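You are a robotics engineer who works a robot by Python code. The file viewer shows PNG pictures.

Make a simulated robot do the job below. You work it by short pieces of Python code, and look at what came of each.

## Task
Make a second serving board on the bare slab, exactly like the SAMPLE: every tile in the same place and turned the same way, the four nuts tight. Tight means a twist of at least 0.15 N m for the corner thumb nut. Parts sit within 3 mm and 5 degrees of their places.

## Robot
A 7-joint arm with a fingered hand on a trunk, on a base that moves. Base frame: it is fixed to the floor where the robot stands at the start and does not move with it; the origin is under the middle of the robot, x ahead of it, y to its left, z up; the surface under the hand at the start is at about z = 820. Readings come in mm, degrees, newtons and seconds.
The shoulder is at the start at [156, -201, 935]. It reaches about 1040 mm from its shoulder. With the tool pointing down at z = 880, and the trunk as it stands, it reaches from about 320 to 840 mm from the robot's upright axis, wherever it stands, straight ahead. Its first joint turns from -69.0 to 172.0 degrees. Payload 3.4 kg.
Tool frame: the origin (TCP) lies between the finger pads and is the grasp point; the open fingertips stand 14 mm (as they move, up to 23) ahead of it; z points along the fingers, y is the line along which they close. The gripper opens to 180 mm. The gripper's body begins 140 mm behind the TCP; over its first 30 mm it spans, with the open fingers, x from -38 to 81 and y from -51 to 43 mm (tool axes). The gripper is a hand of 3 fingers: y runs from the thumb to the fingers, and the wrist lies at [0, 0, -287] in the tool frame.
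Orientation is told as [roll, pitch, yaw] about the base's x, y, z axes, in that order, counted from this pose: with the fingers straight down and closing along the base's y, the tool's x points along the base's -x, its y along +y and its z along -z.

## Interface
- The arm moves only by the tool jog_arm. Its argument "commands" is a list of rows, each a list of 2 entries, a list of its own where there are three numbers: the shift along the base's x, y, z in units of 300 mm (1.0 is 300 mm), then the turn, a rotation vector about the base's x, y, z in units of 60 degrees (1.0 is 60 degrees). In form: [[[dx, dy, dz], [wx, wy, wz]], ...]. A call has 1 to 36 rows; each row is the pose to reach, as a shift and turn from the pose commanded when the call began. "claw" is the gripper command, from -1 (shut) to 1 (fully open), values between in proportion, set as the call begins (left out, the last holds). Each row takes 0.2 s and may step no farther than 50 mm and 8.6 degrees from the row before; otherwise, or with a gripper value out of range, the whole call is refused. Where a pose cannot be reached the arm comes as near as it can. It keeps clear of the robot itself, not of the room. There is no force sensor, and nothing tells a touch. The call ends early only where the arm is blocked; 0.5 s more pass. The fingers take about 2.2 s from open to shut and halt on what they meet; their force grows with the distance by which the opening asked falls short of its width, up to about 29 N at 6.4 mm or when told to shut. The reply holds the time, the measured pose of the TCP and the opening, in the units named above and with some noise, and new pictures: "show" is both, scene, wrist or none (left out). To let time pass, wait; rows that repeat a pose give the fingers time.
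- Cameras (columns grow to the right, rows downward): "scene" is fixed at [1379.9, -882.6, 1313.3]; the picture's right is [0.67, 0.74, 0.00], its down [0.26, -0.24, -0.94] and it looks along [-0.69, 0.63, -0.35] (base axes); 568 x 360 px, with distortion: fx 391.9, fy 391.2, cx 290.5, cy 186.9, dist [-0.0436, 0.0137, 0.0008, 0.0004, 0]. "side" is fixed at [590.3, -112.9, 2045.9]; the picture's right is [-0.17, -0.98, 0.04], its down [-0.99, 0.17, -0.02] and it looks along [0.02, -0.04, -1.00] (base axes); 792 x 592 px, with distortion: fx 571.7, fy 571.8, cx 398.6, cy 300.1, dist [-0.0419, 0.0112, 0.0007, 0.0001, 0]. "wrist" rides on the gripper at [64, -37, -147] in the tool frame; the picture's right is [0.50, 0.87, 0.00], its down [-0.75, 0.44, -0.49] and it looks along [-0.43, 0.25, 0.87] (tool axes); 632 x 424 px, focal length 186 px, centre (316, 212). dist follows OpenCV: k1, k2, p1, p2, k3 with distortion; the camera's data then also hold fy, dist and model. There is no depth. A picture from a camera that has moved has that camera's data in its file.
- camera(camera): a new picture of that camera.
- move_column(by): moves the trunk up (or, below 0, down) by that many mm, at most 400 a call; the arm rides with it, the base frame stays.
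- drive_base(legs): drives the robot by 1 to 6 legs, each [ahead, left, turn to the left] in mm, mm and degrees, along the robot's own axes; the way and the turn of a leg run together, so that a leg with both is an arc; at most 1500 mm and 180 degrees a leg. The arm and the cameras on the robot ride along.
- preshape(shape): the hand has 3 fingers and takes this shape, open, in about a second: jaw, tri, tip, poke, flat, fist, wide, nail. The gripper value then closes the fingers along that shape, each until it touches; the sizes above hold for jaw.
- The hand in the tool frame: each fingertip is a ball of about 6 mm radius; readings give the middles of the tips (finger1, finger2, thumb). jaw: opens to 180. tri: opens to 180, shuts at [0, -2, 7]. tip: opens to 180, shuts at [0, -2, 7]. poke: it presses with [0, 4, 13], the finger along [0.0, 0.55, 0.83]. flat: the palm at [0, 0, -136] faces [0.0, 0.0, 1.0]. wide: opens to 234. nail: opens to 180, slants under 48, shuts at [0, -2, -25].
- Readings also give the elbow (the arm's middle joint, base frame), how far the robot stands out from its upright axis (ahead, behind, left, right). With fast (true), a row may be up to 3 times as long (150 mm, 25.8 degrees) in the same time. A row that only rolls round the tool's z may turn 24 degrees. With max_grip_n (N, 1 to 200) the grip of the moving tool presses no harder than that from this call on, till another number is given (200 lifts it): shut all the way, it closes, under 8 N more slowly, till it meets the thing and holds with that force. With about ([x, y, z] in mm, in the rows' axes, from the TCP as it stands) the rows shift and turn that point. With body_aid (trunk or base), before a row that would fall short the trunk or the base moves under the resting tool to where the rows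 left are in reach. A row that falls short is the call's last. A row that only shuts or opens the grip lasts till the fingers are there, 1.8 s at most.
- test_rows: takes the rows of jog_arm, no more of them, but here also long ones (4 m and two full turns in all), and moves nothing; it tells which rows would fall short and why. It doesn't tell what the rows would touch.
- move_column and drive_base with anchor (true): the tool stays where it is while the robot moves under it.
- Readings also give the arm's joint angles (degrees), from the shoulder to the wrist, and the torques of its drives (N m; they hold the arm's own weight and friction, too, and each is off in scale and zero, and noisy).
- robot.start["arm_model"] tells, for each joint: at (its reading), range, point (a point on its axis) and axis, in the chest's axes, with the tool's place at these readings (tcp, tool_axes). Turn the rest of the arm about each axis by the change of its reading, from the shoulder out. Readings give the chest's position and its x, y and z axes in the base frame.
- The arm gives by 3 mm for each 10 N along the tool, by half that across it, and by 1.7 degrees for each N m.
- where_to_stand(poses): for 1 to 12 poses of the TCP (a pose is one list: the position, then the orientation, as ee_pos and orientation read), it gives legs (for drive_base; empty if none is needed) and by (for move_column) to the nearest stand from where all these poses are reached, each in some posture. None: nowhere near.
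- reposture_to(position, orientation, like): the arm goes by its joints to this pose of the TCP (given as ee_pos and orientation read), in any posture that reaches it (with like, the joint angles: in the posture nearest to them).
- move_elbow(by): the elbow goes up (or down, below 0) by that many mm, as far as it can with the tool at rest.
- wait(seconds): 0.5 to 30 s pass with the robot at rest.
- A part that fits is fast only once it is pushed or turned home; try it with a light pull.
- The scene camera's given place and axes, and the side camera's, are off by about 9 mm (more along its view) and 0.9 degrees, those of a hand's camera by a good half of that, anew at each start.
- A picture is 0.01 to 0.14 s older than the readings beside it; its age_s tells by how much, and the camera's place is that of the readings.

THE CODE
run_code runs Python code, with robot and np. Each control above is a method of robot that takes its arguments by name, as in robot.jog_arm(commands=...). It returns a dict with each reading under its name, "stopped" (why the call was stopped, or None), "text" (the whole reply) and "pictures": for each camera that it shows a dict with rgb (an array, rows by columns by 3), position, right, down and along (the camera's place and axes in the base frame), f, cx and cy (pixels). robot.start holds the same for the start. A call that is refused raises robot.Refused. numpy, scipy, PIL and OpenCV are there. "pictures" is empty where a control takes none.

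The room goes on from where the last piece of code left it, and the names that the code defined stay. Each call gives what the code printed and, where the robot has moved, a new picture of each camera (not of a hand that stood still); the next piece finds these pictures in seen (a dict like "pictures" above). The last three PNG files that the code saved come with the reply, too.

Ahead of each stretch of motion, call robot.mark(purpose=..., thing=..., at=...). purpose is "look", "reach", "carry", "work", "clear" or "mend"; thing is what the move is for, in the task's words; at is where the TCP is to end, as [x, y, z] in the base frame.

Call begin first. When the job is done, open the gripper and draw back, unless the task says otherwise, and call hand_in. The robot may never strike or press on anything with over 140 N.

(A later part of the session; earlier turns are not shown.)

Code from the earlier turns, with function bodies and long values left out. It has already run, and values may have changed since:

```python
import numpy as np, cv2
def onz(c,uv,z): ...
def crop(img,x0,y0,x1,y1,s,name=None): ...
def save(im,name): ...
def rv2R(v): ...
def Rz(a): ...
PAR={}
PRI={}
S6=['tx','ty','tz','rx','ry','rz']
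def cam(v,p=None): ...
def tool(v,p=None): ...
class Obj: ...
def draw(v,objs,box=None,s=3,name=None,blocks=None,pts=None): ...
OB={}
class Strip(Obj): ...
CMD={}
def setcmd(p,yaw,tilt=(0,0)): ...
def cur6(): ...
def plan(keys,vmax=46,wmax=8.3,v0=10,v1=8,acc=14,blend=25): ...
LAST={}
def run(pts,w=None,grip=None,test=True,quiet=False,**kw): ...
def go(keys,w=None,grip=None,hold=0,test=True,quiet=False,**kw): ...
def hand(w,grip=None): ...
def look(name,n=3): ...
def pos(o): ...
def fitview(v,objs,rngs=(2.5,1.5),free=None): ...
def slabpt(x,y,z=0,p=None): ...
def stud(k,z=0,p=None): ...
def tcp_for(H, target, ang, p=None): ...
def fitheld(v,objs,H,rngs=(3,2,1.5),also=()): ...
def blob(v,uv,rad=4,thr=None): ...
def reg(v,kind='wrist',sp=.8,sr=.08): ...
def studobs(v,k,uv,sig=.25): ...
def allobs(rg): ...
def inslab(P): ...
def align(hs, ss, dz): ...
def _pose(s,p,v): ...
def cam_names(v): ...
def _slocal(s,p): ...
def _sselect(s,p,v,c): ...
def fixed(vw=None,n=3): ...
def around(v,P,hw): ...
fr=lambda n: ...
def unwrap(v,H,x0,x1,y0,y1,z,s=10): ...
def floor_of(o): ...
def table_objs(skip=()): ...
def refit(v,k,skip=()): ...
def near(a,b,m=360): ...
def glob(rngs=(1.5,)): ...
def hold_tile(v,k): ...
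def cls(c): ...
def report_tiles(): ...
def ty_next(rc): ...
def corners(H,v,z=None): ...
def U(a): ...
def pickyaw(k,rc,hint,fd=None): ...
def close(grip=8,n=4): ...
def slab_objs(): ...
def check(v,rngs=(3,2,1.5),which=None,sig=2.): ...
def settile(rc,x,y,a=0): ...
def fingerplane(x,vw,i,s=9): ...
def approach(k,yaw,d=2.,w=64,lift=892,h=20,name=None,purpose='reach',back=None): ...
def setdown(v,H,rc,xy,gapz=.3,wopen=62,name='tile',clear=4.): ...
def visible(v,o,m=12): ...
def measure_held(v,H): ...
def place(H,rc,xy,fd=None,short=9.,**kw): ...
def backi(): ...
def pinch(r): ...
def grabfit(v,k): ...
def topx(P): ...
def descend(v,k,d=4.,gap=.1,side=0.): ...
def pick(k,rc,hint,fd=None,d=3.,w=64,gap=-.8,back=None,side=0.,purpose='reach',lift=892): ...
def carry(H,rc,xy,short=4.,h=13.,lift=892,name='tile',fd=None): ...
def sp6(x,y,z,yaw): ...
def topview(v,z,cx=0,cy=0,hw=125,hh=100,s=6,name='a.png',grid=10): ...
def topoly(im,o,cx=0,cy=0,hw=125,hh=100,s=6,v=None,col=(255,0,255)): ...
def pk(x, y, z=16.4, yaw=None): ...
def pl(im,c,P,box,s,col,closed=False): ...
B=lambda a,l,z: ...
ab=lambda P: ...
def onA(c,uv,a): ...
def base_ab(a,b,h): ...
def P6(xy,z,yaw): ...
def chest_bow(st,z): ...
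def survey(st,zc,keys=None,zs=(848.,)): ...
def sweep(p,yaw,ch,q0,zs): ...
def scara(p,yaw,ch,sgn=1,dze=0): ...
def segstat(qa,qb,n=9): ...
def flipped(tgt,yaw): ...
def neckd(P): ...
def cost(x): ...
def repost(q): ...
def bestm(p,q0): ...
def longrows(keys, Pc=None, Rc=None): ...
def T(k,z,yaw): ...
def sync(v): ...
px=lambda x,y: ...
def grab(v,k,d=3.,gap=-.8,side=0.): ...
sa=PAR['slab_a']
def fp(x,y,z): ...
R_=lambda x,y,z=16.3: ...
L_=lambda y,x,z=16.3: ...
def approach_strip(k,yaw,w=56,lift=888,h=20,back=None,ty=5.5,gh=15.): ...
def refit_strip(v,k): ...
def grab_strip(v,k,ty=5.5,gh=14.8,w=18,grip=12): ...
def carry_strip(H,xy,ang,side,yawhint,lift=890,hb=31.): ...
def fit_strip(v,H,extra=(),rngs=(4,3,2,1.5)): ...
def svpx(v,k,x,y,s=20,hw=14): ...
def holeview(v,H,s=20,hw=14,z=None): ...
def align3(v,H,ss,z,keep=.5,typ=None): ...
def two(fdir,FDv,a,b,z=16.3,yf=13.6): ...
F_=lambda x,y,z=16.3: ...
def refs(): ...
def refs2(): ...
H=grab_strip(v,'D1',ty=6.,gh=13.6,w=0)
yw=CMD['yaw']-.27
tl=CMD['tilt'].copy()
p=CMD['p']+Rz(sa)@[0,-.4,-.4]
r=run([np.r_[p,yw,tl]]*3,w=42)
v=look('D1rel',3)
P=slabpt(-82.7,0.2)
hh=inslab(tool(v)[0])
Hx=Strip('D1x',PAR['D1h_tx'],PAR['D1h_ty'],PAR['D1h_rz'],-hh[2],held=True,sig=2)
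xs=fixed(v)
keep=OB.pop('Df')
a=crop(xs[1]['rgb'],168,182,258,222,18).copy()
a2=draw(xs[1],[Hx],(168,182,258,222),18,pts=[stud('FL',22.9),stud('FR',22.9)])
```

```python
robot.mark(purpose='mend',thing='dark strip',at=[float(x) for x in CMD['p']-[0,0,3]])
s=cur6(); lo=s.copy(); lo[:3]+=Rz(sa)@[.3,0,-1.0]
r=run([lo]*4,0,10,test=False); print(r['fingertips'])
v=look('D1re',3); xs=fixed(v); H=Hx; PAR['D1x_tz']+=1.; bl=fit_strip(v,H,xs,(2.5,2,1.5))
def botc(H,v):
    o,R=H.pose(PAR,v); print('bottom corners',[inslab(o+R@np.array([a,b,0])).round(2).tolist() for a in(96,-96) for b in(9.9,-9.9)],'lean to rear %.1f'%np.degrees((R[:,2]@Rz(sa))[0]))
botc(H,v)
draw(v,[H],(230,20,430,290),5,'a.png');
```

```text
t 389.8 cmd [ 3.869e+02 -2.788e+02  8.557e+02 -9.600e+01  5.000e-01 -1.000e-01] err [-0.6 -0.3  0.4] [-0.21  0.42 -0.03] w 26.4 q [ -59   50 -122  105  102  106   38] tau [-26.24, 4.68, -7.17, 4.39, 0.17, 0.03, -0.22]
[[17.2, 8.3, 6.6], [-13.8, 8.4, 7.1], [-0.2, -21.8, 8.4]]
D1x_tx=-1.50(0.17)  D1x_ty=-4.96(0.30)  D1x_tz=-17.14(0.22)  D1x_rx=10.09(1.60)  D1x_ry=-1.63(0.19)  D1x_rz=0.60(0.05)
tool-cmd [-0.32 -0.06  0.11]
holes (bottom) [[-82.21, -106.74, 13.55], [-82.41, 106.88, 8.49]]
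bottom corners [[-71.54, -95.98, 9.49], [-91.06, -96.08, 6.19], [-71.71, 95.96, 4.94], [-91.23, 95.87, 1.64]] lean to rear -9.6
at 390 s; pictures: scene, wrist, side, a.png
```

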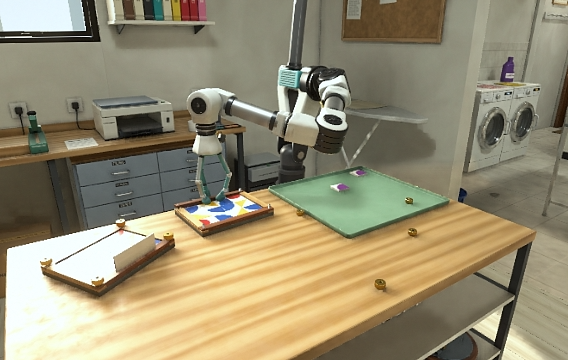

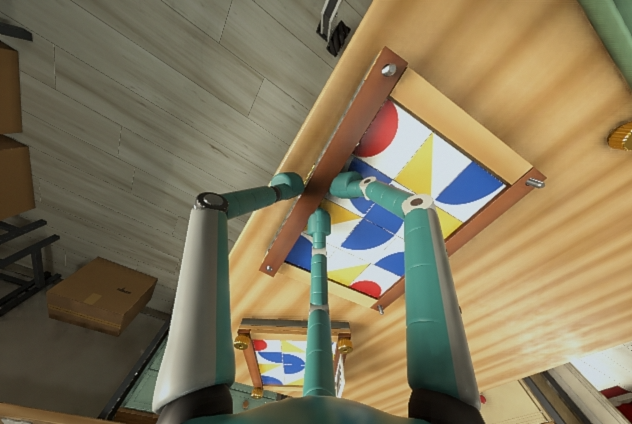

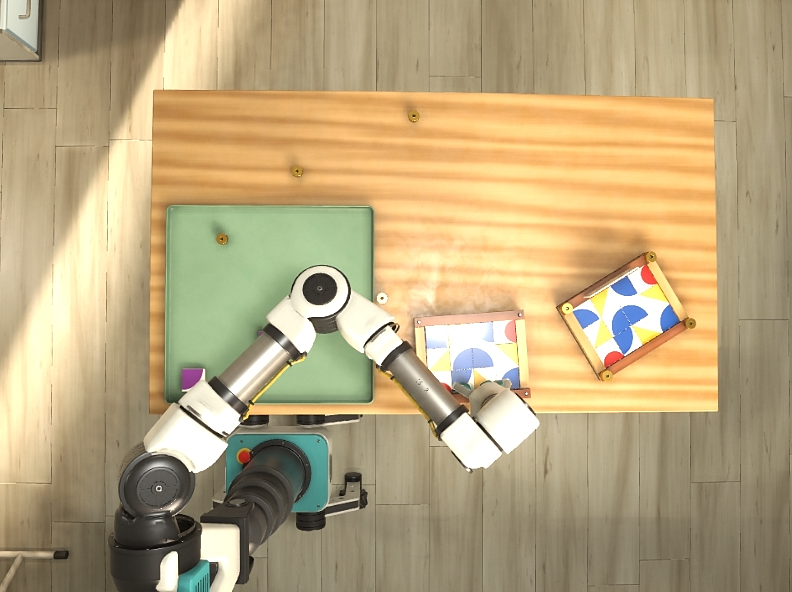

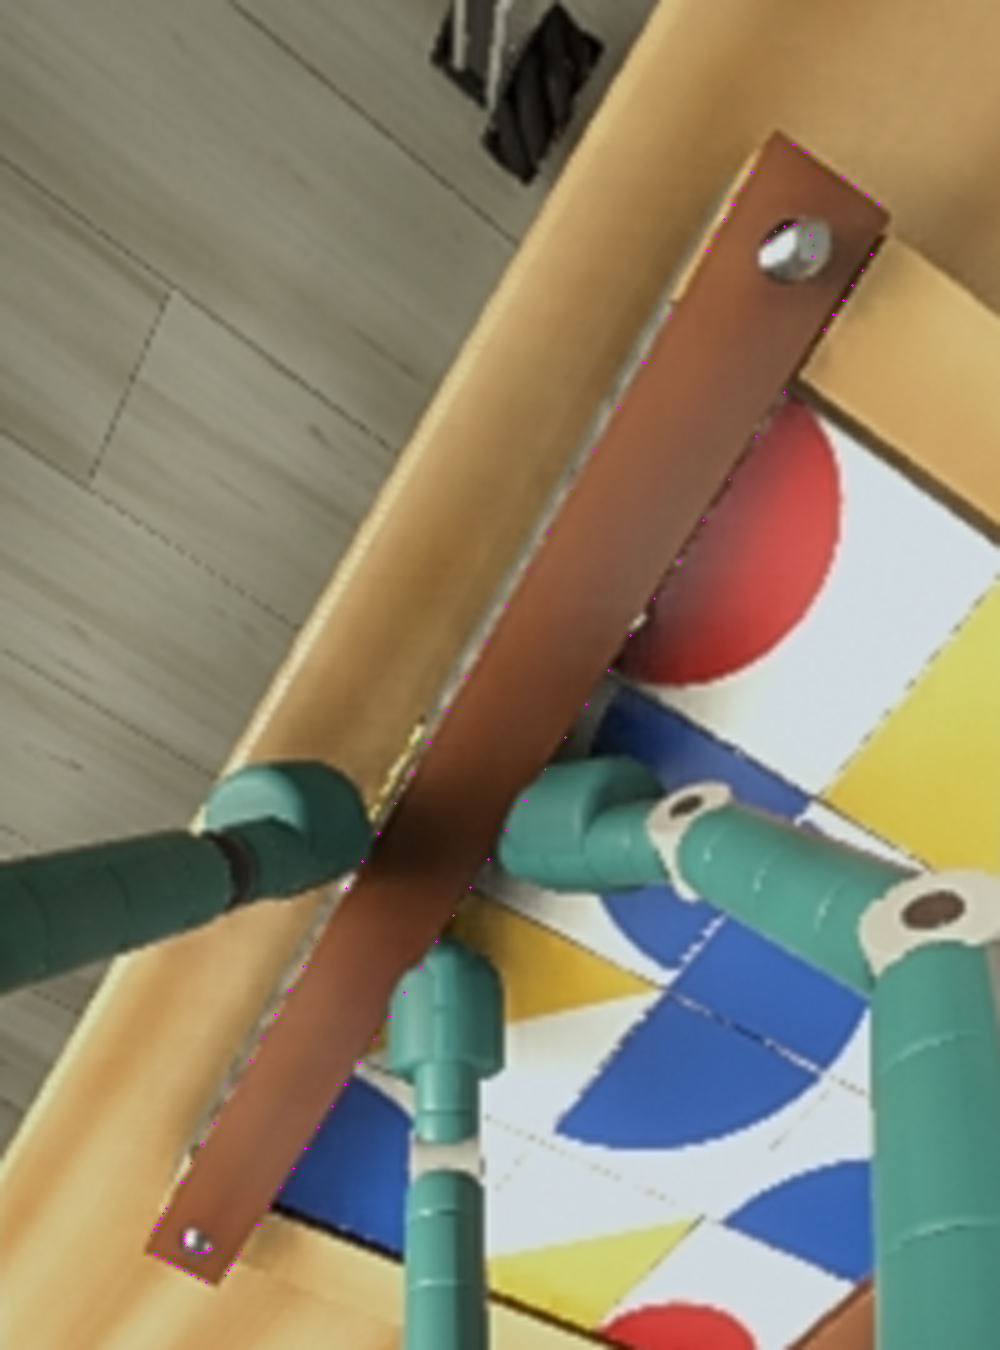

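```python
import inspect
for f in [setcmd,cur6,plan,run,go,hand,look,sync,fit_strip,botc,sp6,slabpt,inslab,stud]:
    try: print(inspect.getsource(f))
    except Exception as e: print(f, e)
print(CMD)
```

```text
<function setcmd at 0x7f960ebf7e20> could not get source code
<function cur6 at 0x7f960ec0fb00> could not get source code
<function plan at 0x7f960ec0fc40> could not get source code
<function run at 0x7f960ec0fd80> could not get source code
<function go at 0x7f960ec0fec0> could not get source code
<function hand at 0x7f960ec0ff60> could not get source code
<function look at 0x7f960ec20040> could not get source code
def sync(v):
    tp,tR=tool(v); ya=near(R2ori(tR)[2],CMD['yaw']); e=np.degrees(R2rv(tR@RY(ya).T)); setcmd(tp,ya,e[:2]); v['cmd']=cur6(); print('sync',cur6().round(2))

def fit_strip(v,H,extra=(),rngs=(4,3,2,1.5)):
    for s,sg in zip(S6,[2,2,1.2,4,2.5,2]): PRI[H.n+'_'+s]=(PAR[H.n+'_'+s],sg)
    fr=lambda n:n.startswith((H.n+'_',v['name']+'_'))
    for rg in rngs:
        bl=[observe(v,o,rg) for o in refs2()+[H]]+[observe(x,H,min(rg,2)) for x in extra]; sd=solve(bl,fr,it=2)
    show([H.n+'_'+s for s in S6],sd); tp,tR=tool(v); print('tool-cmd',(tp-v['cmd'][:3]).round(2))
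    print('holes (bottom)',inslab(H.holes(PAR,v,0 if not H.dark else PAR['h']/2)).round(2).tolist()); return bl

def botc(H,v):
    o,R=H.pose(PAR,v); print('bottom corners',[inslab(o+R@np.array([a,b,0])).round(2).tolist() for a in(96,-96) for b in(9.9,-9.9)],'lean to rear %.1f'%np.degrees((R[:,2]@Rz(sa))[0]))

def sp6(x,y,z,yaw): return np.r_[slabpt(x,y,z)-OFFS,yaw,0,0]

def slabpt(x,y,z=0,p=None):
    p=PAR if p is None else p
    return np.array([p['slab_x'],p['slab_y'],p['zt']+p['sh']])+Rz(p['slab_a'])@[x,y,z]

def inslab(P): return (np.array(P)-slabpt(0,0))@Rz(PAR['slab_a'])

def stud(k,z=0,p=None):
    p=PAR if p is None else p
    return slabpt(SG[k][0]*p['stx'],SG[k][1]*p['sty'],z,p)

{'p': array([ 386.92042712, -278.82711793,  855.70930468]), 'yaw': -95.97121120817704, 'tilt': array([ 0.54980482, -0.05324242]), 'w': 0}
at 390 s; pictures: none, as the robot has not moved
```

```python
print(v['name'],v['cmd'],LAST['r']['fingertips'],LAST['r']['width'],LAST['r']['ee_pos'] if 'ee_pos' in LAST['r'] else LAST['r'].keys())
botc(H,v)
print(inslab(H.holes(PAR,v,PAR['h']/2)).round(2))
print([ (s,round(PAR[H.n+'_'+s],2)) for s in S6])
draw(v,[H]+refs2(),s=3,name='a.png')
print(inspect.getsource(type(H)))
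```

```text
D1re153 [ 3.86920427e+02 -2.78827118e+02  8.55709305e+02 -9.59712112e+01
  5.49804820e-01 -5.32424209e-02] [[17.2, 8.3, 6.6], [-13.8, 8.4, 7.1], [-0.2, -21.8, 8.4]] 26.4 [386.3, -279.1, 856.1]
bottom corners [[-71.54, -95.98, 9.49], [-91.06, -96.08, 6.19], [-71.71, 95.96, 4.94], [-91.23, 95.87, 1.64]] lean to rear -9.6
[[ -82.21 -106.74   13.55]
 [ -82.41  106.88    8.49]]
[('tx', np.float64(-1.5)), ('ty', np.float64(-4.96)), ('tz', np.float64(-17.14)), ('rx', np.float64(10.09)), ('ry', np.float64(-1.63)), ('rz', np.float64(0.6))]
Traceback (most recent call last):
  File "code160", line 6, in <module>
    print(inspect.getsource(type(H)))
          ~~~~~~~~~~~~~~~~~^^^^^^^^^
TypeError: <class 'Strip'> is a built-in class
at 390 s; pictures: a.png
```

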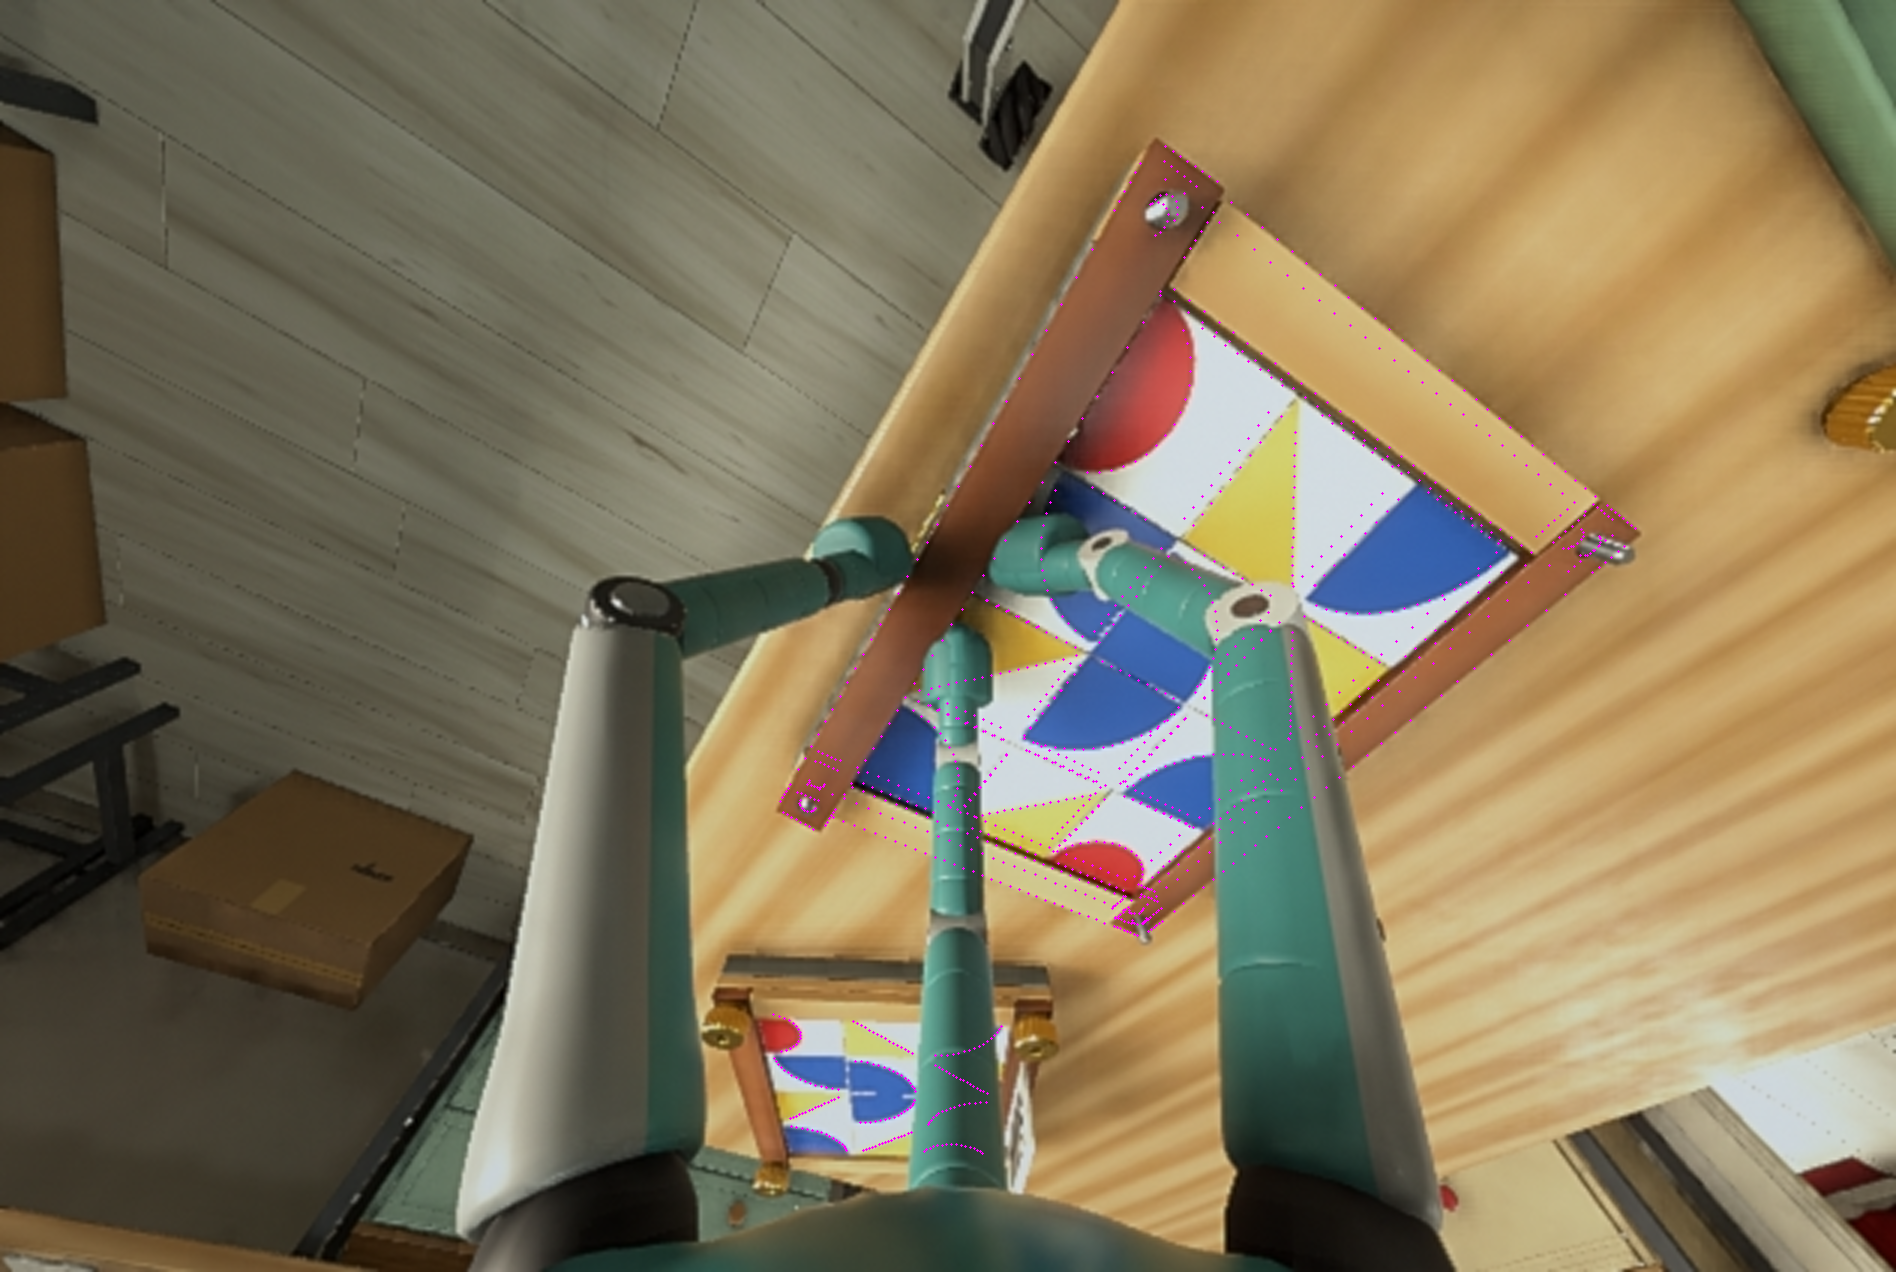

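```python
print('hr',PAR['hr'],'str',PAR['str'])
tp,tR=tool(v); print(inslab(tp))
piv=slabpt(-82.4,0,14.5)
def tiltpose(base6,piv,wdeg,shift):
    w=Rz(sa)@np.array(wdeg,float); R=rv2R(np.radians(w))
    off=tool(v)[0]-v['cmd'][:3]
    p=R@(base6[:3]+off-piv)+piv+Rz(sa)@np.array(shift,float)-off
    return np.r_[p,base6[3]+w[2],base6[4:6]+w[:2]]
b6=cur6()
rows=[tiltpose(b6,piv,[0.6,0,0],[0,0,1.5]),tiltpose(b6,piv,[1.3,3.5,0],[-0.3,0,2.3]),tiltpose(b6,piv,[1.3,7,0],[-0.6,0,2.5]),tiltpose(b6,piv,[1.3,10,0],[-0.7,0,2.3])]
for r_ in rows: print(r_.round(2))
robot.mark(purpose='mend',thing='dark strip',at=[float(x) for x in rows[-1][:3]])
r=run(rows); print(r['fingertips'],r['width'])
v=look('D1rf',4)
fit_strip(v,H); botc(H,v)
draw(v,[H]+refs2(),box=[230,20,560,330],s=5,name='a.png')
```

```text
hr 3.3216294711419185 str 3.0
[-76.29848065  -1.67190486  22.656715  ]
[ 3.8691e+02 -2.7891e+02  8.5719e+02 -9.5970e+01  1.1500e+00 -1.1000e-01]
[ 387.09 -279.02  857.58  -95.97    2.18    3.31]
[ 387.25 -279.04  857.37  -95.97    2.52    6.79]
[ 387.52 -279.06  856.79  -95.97    2.81    9.77]
t 391.3 cmd [ 387.5 -279.1  856.8  -96.     2.8    9.8] err [ 3.  -0.1  1. ] [-0.36  0.12  0.23] w 21.7 q [ -57   54 -126  102   95  100   43] tau [-23.55, 3.95, -6.76, 5.02, -0.8, -0.12, -0.14]
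[[17.2, 8.3, 6.6], [-6.5, 6.7, 7.9], [0.8, -23.7, 7.7]] 21.7
D1x_tx=-0.43(0.37)  D1x_ty=-6.62(0.43)  D1x_tz=-18.67(0.47)  D1x_rx=10.90(2.33)  D1x_ry=-0.92(0.42)  D1x_rz=0.30(0.06)
tool-cmd [ 2.27 -0.9   0.85]
holes (bottom) [[-83.13, -108.39, 11.87], [-82.64, 105.28, 13.74]]
bottom corners [[-73.13, -97.53, 6.57], [-92.93, -97.48, 6.3], [-72.69, 94.46, 8.25], [-92.49, 94.51, 7.98]] lean to rear -0.8
at 391 s; pictures: scene, wrist, side, a.png
```

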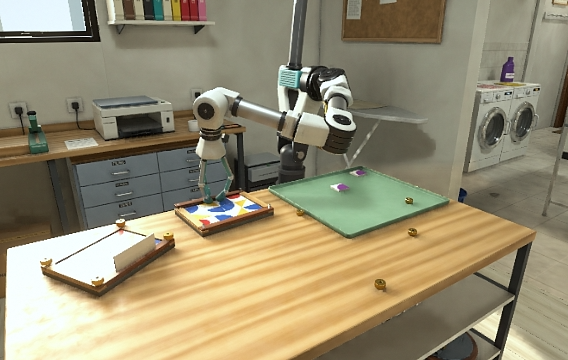

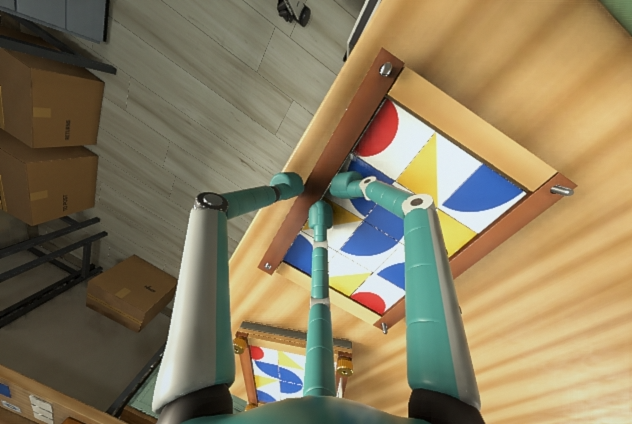

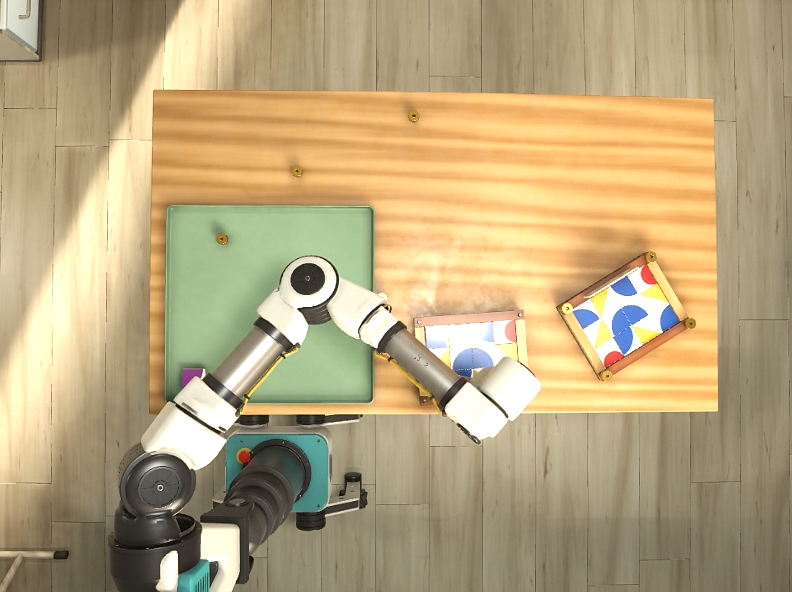

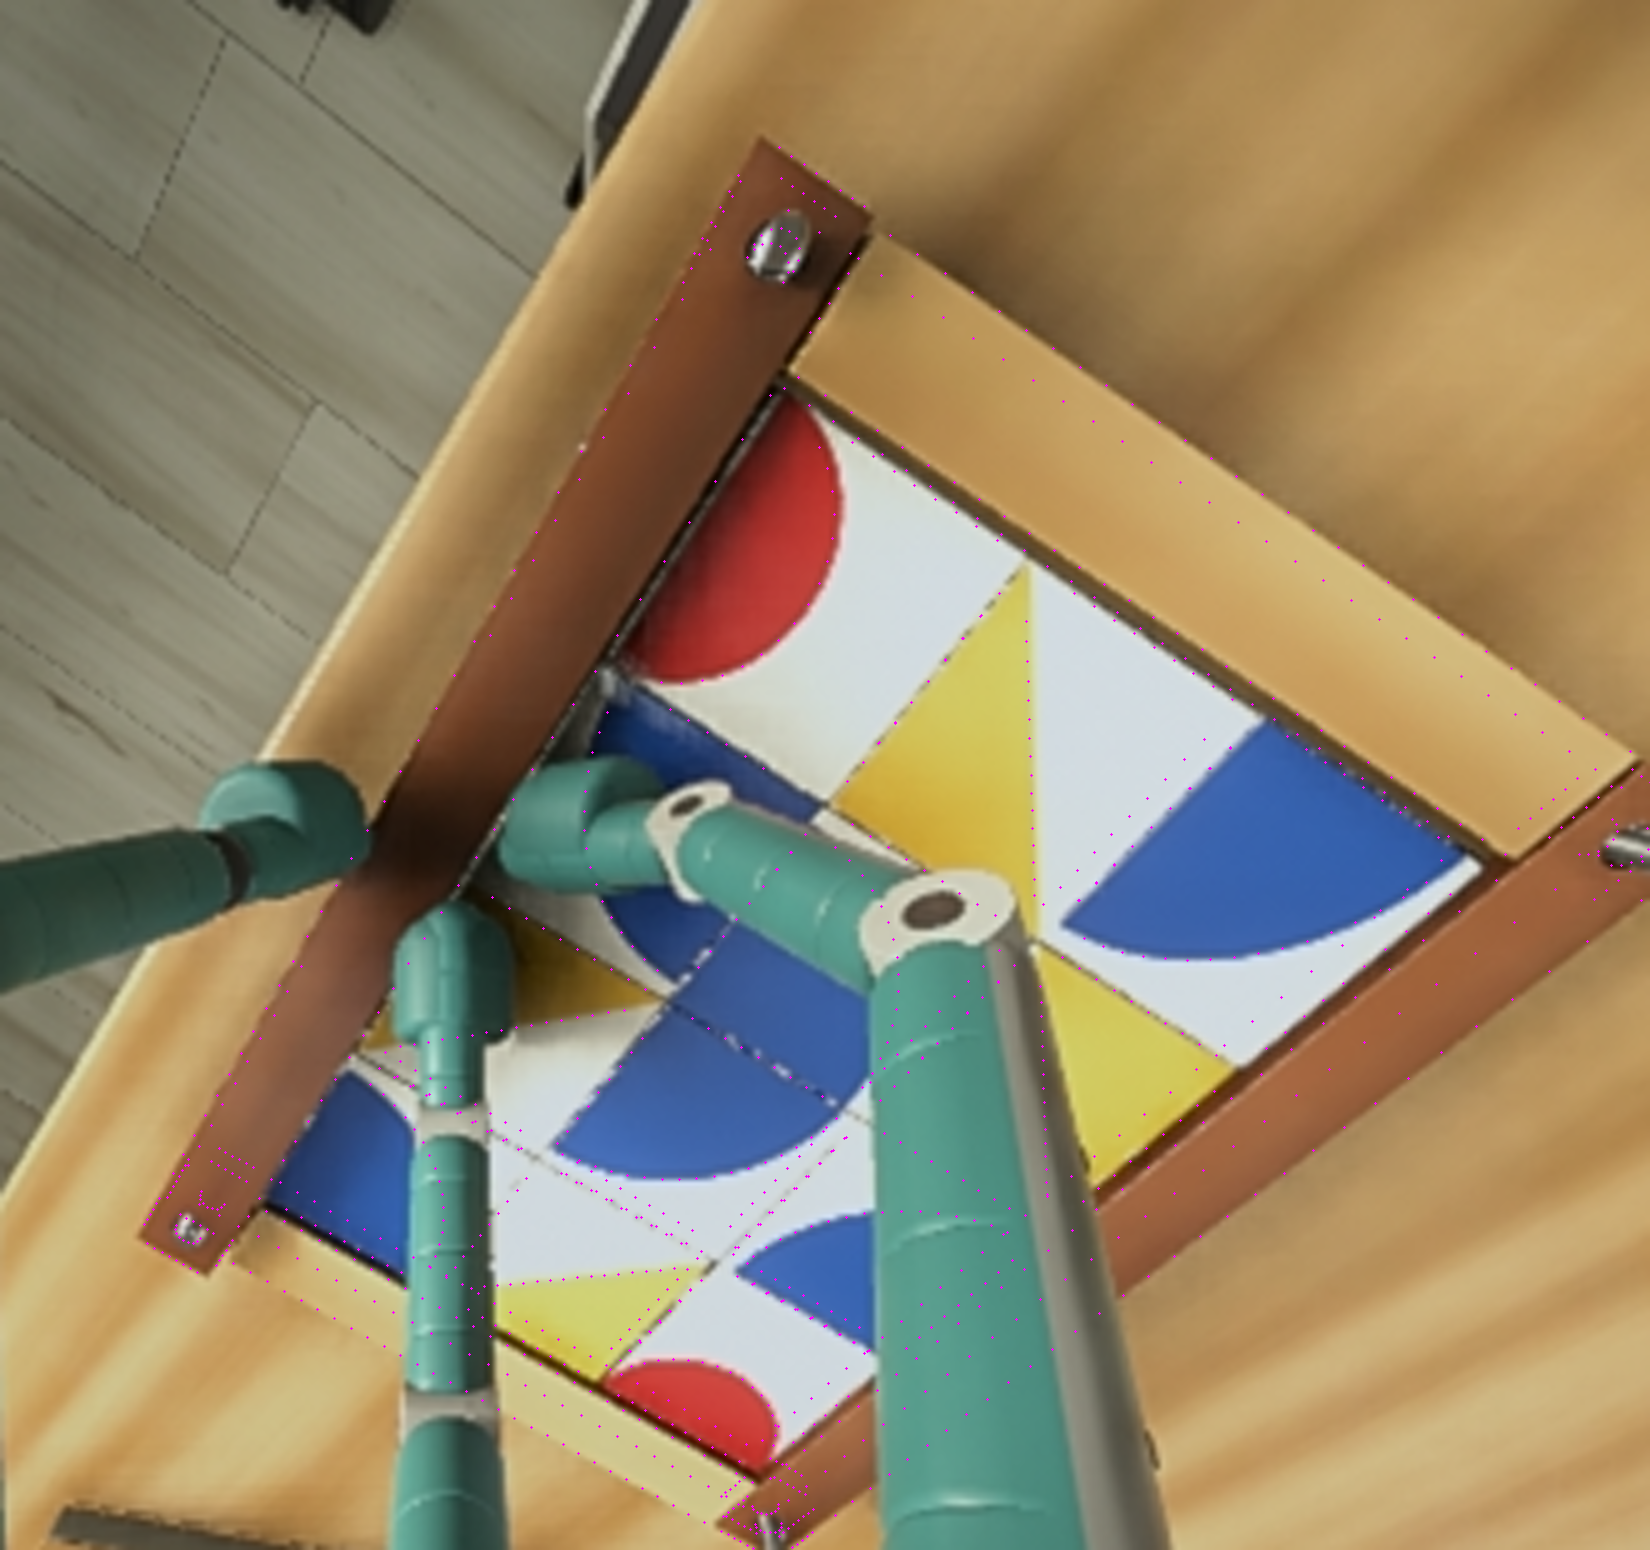

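```python
print(v['r']['ee_pos'],v['r']['orientation'],v['r']['fingertips'])
bl=fit_strip(v,H,rngs=(7,6,5,4,3,2,1.5)); botc(H,v)
draw(v,[H]+refs2(),box=[345,30,435,120],s=10,name='a.png')
draw(v,[H]+refs2(),box=[240,200,330,290],s=10,name='b.png')
sc=robot.camera(camera='scene')['pictures']['scene']; crop(sc['rgb'],165,160,290,245,12,'c.png')
```

```text
[390.5, -279.2, 857.8] [-10.1, 1.4, -95.9] [[17.2, 8.3, 6.6], [-6.5, 6.7, 7.9], [0.8, -23.7, 7.7]]
D1x_tx=-0.25(0.33)  D1x_ty=-6.67(0.38)  D1x_tz=-18.68(0.45)  D1x_rx=10.52(2.05)  D1x_ry=-0.82(0.40)  D1x_rz=0.29(0.06)
tool-cmd [ 2.23 -0.92  0.86]
holes (bottom) [[-83.2, -108.6, 11.68], [-82.69, 105.06, 13.94]]
bottom corners [[-73.23, -97.73, 6.33], [-93.03, -97.68, 6.19], [-72.78, 94.26, 8.36], [-92.58, 94.31, 8.22]] lean to rear -0.4
at 391 s; pictures: a.png, b.png, c.png
```

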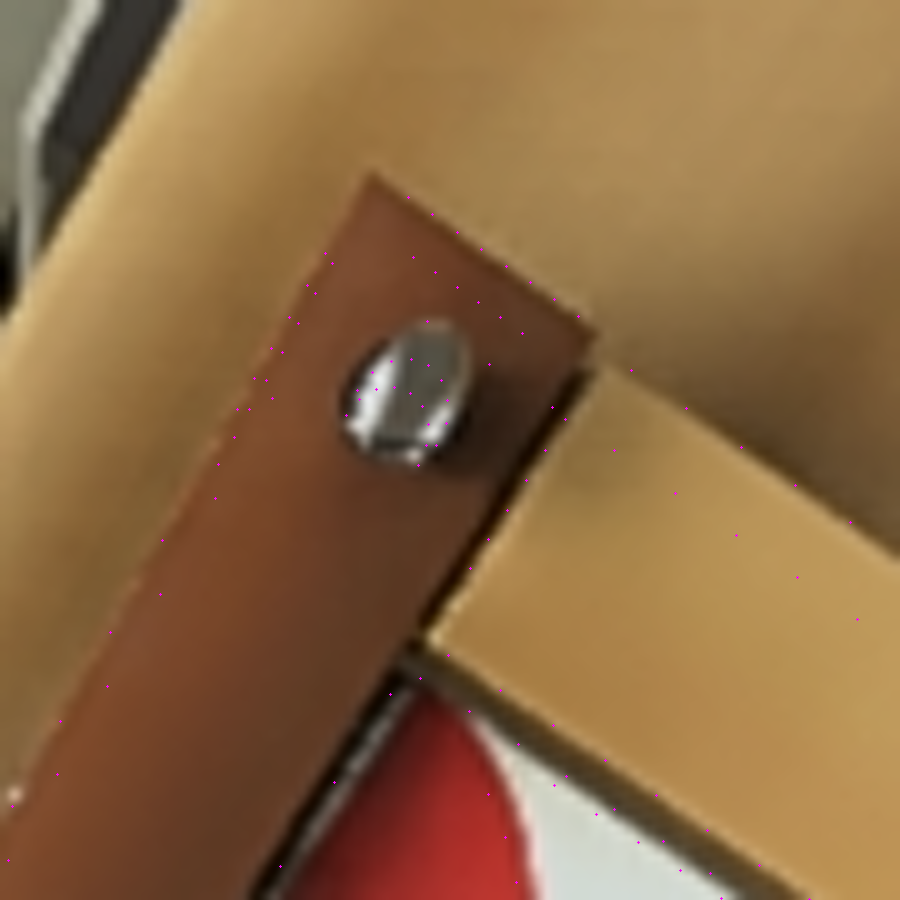

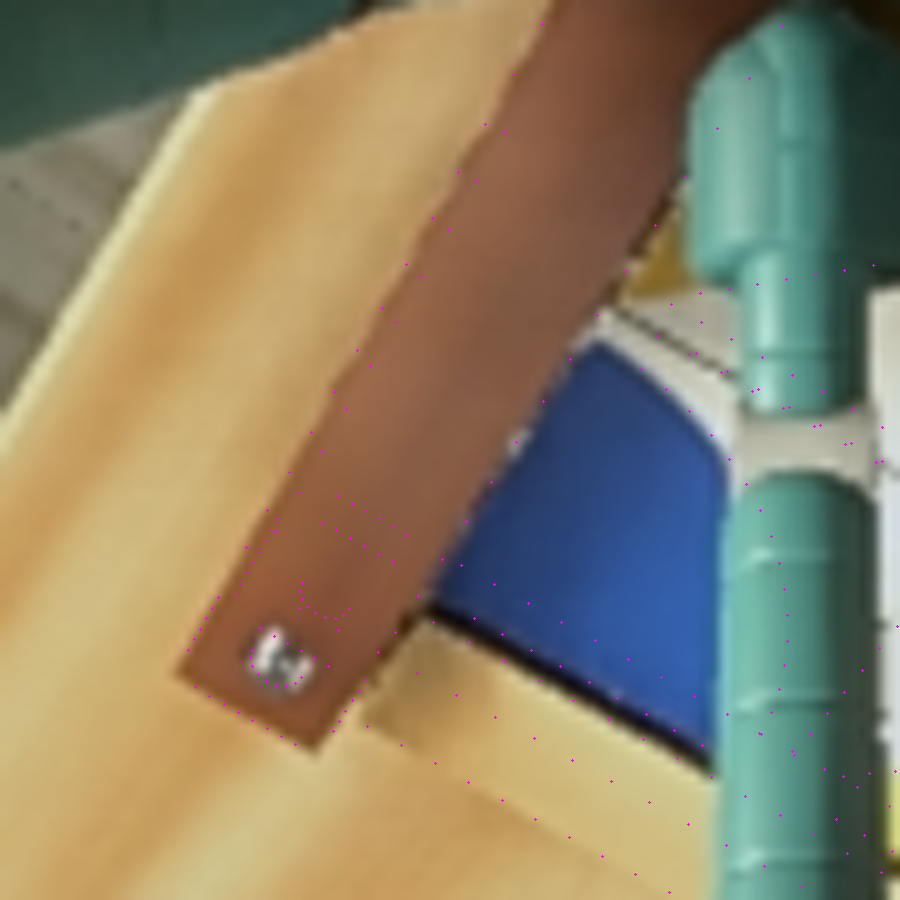

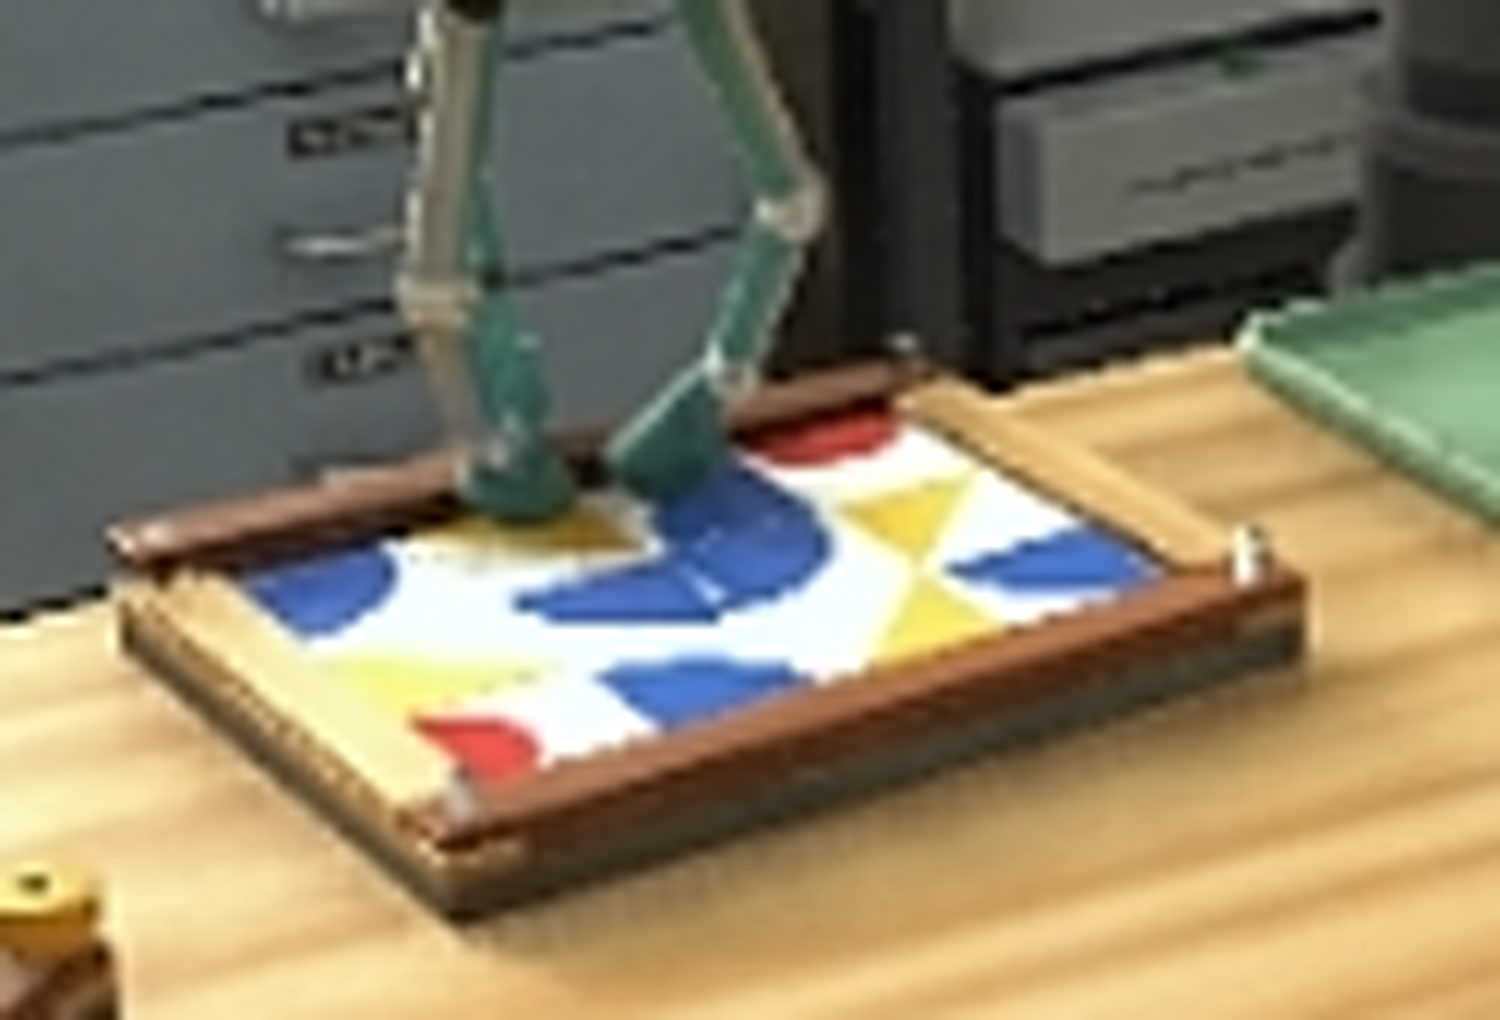

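```python
print({k:round(x,2) for k,x in PAR.items() if '_' not in k})
def rayS(v,uv):
    c=cam(v); a=inslab(onz(c,uv,slabpt(0,0,0)[2])); b=inslab(onz(c,uv,slabpt(0,0,20)[2])); return a,(b-a)/20
print(inslab(cam(v)['position']))
for nm,uv in [('LO',(381.7,46.7)),('LI',(404.3,62.6)),('RO',(257.3,266.8)),('RI',(271.1,274.9))]:
    a,d=rayS(v,uv); print(nm,[(a+d*z).round(2).tolist() for z in (11,14,17,20)])
print([ (k,round(PAR[k],2)) for k in PAR if k.startswith(v['name'])])
s0=[PAR[k] for k in('slab_x','slab_y','slab_a')];print(s0,PRI.get('slab_x'))
```

```text
{'zt': np.float64(819.98), 'ztray': np.float64(3.95), 'ts': np.float64(47.87), 'th': np.float64(7.26), 'tq': np.float64(43.41), 'ti': np.float64(0.07), 'tr': np.float64(23.18), 'ty': np.float64(0.18), 'sl': np.float64(232.22), 'sw': np.float64(183.38), 'sh': np.float64(13.18), 'psRLx': np.float64(566.59), 'psRLy': np.float64(-176.27), 'psRLz': np.float64(828.34), 'psRRx': np.float64(543.33), 'psRRy': np.float64(-406.48), 'psRRz': np.float64(826.51), 'psFRx': np.float64(361.61), 'psFRy': np.float64(-390.66), 'psFRz': np.float64(823.98), 'psFLx': np.float64(382.08), 'psFLy': np.float64(-159.64), 'psFLz': np.float64(826.17), 'pnut4x': np.float64(619.11), 'pnut4y': np.float64(-116.57), 'pnut4z': np.float64(827.31), 'pnut1x': np.float64(994.59), 'pnut1y': np.float64(-247.28), 'pnut1z': np.float64(826.11), 'pL2bx': np.float64(677.25), 'pL2by': np.float64(21.94), 'pL2bz': np.float64(824.04), 'pL2ax': np.float64(637.22), 'pL2ay': np.float64(182.89), 'pL2az': np.float64(824.37), 'psn1x': np.float64(533.1), 'psn1y': np.float64(-497.78), 'psn1z': np.float64(855.16), 'psn2x': np.float64(611.62), 'psn2y': np.float64(-696.38), 'psn2z': np.float64(854.64), 'psn3x': np.float64(456.43), 'psn3y': np.float64(-757.2), 'psn3z': np.float64(855.04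), 'psn4x': np.float64(378.07), 'psn4y': np.float64(-556.64), 'psn4z': np.float64(855.83), 'pitch': np.float64(48.38), 'Ll': np.float64(185.03), 'Dl': np.float64(233.61), 'Lh': np.float64(165.33), 'Dh': np.float64(213.68), 'w': np.float64(19.83), 'h': np.float64(11.06), 'lap': np.float64(19.5), 'hr': np.float64(3.32), 'stx': np.float64(82.66), 'sty': np.float64(106.84), 'sth': np.float64(22.91), 'str': 3.0}
[-84.55932301  61.20842954 182.39919728]
LO [[-93.03, 117.82, 11.0], [-92.88, 116.83, 14.0], [-92.73, 115.84, 17.0], [-92.58, 114.85, 20.0]]
LI [[-73.59, 117.77, 11.0], [-73.79, 116.78, 14.0], [-73.98, 115.79, 17.0], [-74.17, 114.8, 20.0]]
RO [[-93.2, -124.38, 11.0], [-93.05, -121.13, 14.0], [-92.9, -117.88, 17.0], [-92.75, -114.64, 20.0]]
RI [[-73.2, -125.18, 11.0], [-73.4, -121.92, 14.0], [-73.6, -118.65, 17.0], [-73.79, -115.39, 20.0]]
[('D1rf156_tx', np.float64(-0.78)), ('D1rf156_ty', np.float64(0.11)), ('D1rf156_tz', np.float64(-0.19)), ('D1rf156_rx', np.float64(-0.03)), ('D1rf156_ry', np.float64(0.0)), ('D1rf156_rz', np.float64(-0.02))]
[np.float64(462.70339152703497), np.float64(-284.57483551564223), np.float64(-5.531205596886947)] (461.6847655718748, 30.0)
at 391 s; pictures: none, as the robot has not moved
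```

```python
report_tiles()
im=topview(v,7.25,cx=-65,cy=0,hw=40,hh=125,s=7.5,name='a.png',grid=0)
print(im.shape)
```

```text
(2, 3) [-47.3 -72.9] 0.00 | (2, 2) [-46.72 -24.5 ] -0.15 | (2, 1) [-47.   22.9] 0.00 | (2, 0) [-47.   70.9] 0.00 | (1, 3) [  0.33 -72.82] -0.33 | (1, 2) [  1.31 -24.41] 0.38 | (1, 1) [ 0.9 22.9] 0.00 | (1, 0) [ 0.9 70.8] 0.00 | (0, 3) [ 48.58 -73.  ] 0.28 | (0, 2) [ 48.81 -24.71] -0.40 | (0, 1) [48.7 23. ] 0.00 | (0, 0) [48.7 70.8] 0.00 | 
(1875, 600, 3)
at 391 s; pictures: a.png
```

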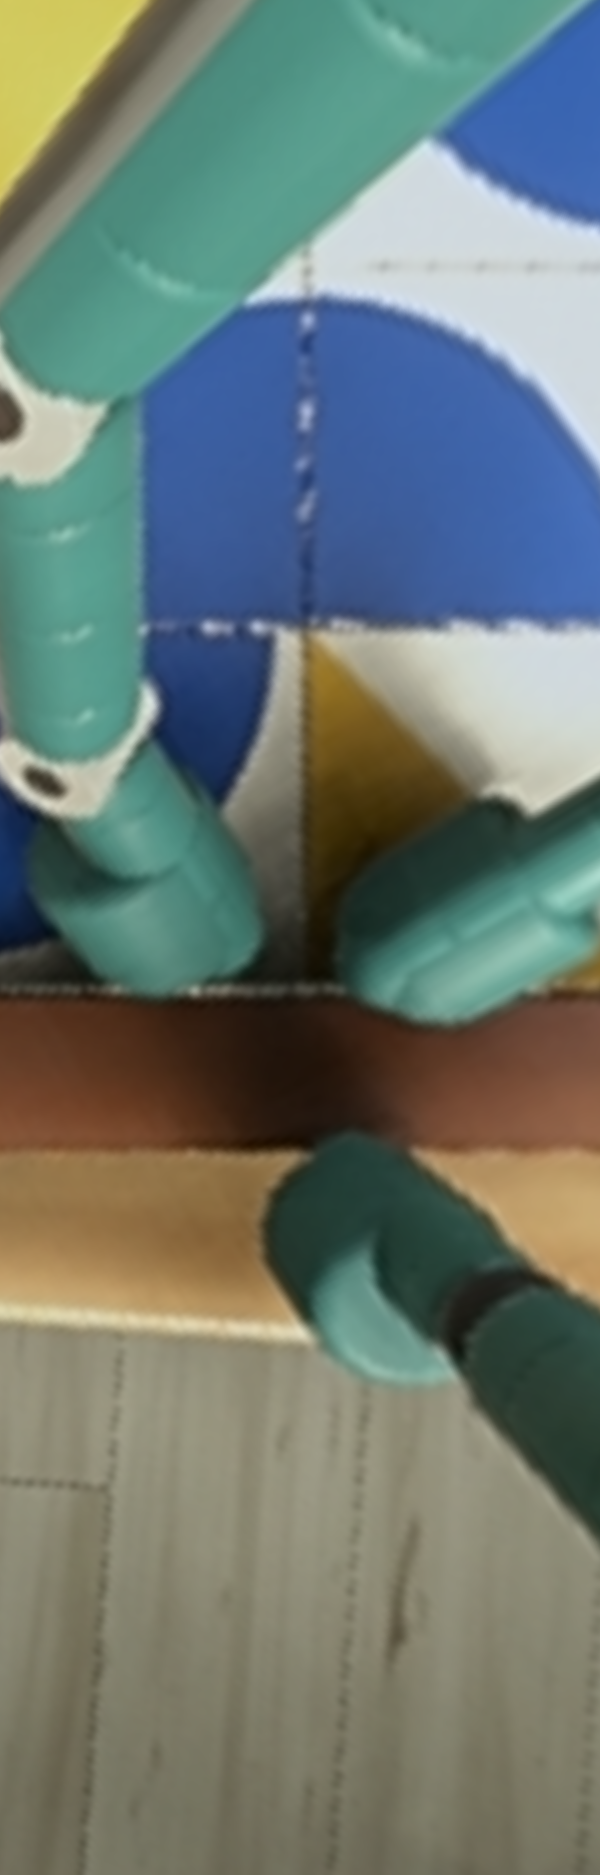

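```python
im=topview(v,7.25,cx=-60,cy=0,hw=125,hh=45,s=7.5,name=None,grid=0).copy()
for x in(-70,-72,-74):
    yy=int((45-(x+60))*7.5); 
    for xx in range(0,im.shape[1],75): cv2.line(im,(xx,yy),(xx+6,yy),(0,255,0),1)
save(im,'a.png')
sv={k:PAR[k] for k in PAR}
check(v,which=[(2,3),(2,0),(1,3),(1,2),(1,1),(1,0),(0,0),(0,3)],sig=1.5)
```

```text
tool-cmd [ 2.67 -0.79  0.94] height 24.57
(2, 3) [-46.04 -74.8 ] -2.95 | (2, 2) [-46.72 -24.5 ] -0.15 | (2, 1) [-47.   22.9] 0.00 | (2, 0) [-46.08  71.68] -0.54 | (1, 3) [  0.92 -72.37] 0.11 | (1, 2) [  1.47 -24.87] 0.60 | (1, 1) [ 1.04 22.31] 0.01 | (1, 0) [ 1.68 71.25] -0.39 | (0, 3) [ 49.04 -72.72] 0.50 | (0, 2) [ 48.81 -24.71] -0.40 | (0, 1) [48.7 23. ] 0.00 | (0, 0) [49.54 71.2 ] -0.29 |
at 391 s; pictures: a.png
```

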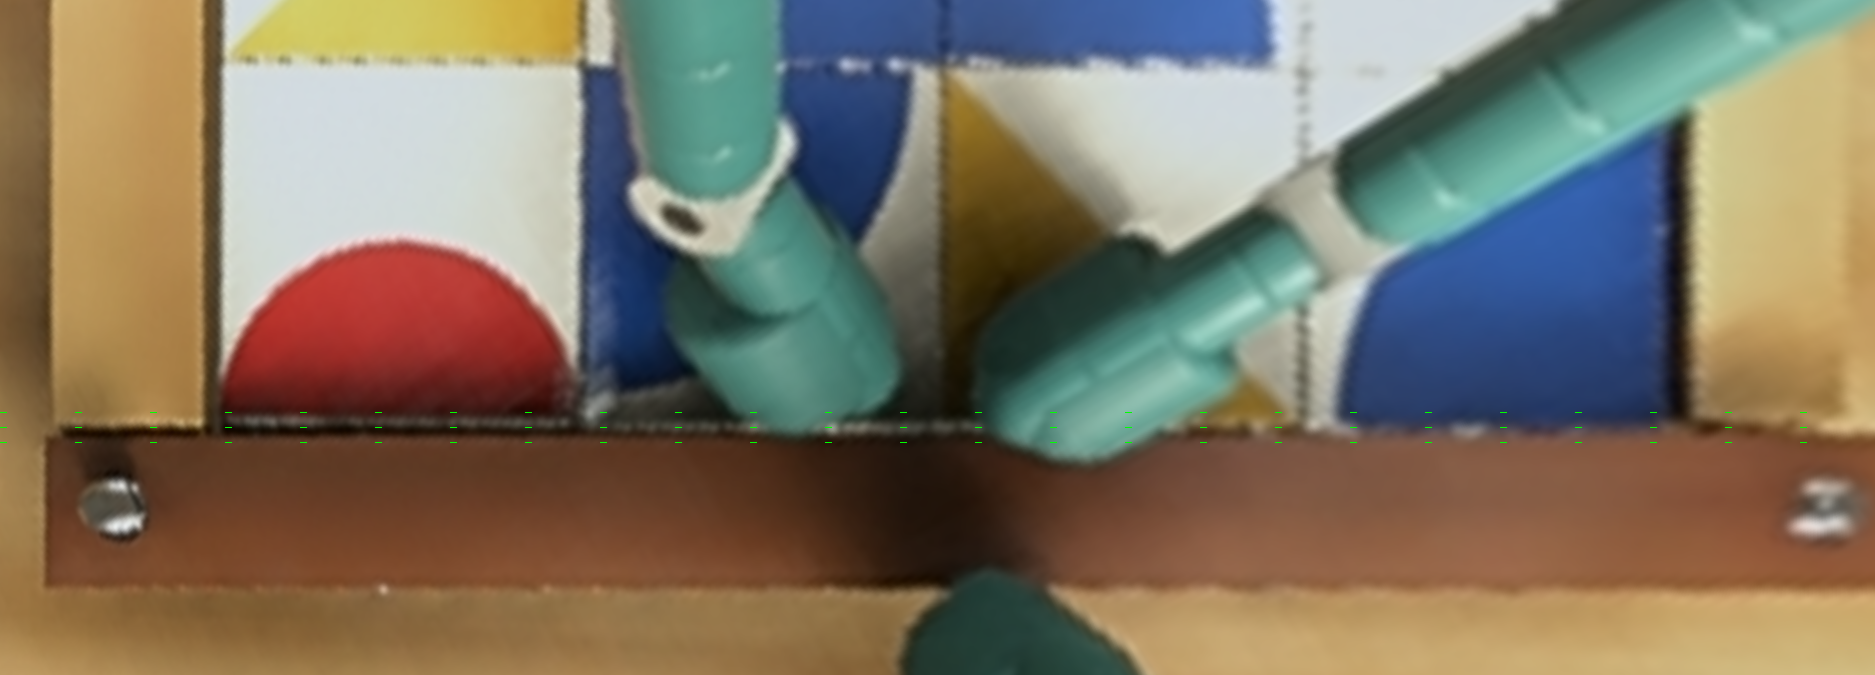

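```python
PAR.update(sv)
piv=slabpt(-82.9,0,13.5); b6=cur6()
rows=[tiltpose(b6,piv,[0.4,0,0],[0.6,0,-0.8]),tiltpose(b6,piv,[0.8,0,0],[1.2,0,-1.6]),tiltpose(b6,piv,[0.9,0,0],[1.5,0,-2.2])]
robot.mark(purpose='mend',thing='dark strip',at=[float(x) for x in rows[-1][:3]])
r=run(rows); print(r['fingertips'],r['width'])
v=look('D1rg',3)
fitview(v,refs2(),(3,2,1.5),free=lambda n:n.startswith(v['name']+'_'))
crop(v['rgb'],345,30,435,120,10,'a.png'); crop(v['rgb'],240,200,330,290,10,'b.png');
print(inslab(tool(v)[0]))
```

```text
t 392.1 cmd [ 389.  -279.4  854.5  -96.     3.7    9.7] err [ 0.  -0.3  3.2] [-0.54  0.23  0.31] w 18.9 q [ -57   53 -126  101   94  101   43] tau [-25.69, 3.48, -6.45, 4.38, -0.37, -0.05, -0.19]
[[8.5, 5.1, 3.7], [-2.4, 6.5, 6.2], [-0.7, -17.3, 6.4]] 18.9
[-73.03069716  -2.22045925  22.48569957]
at 392 s; pictures: scene, wrist, side, a.png, b.png
```

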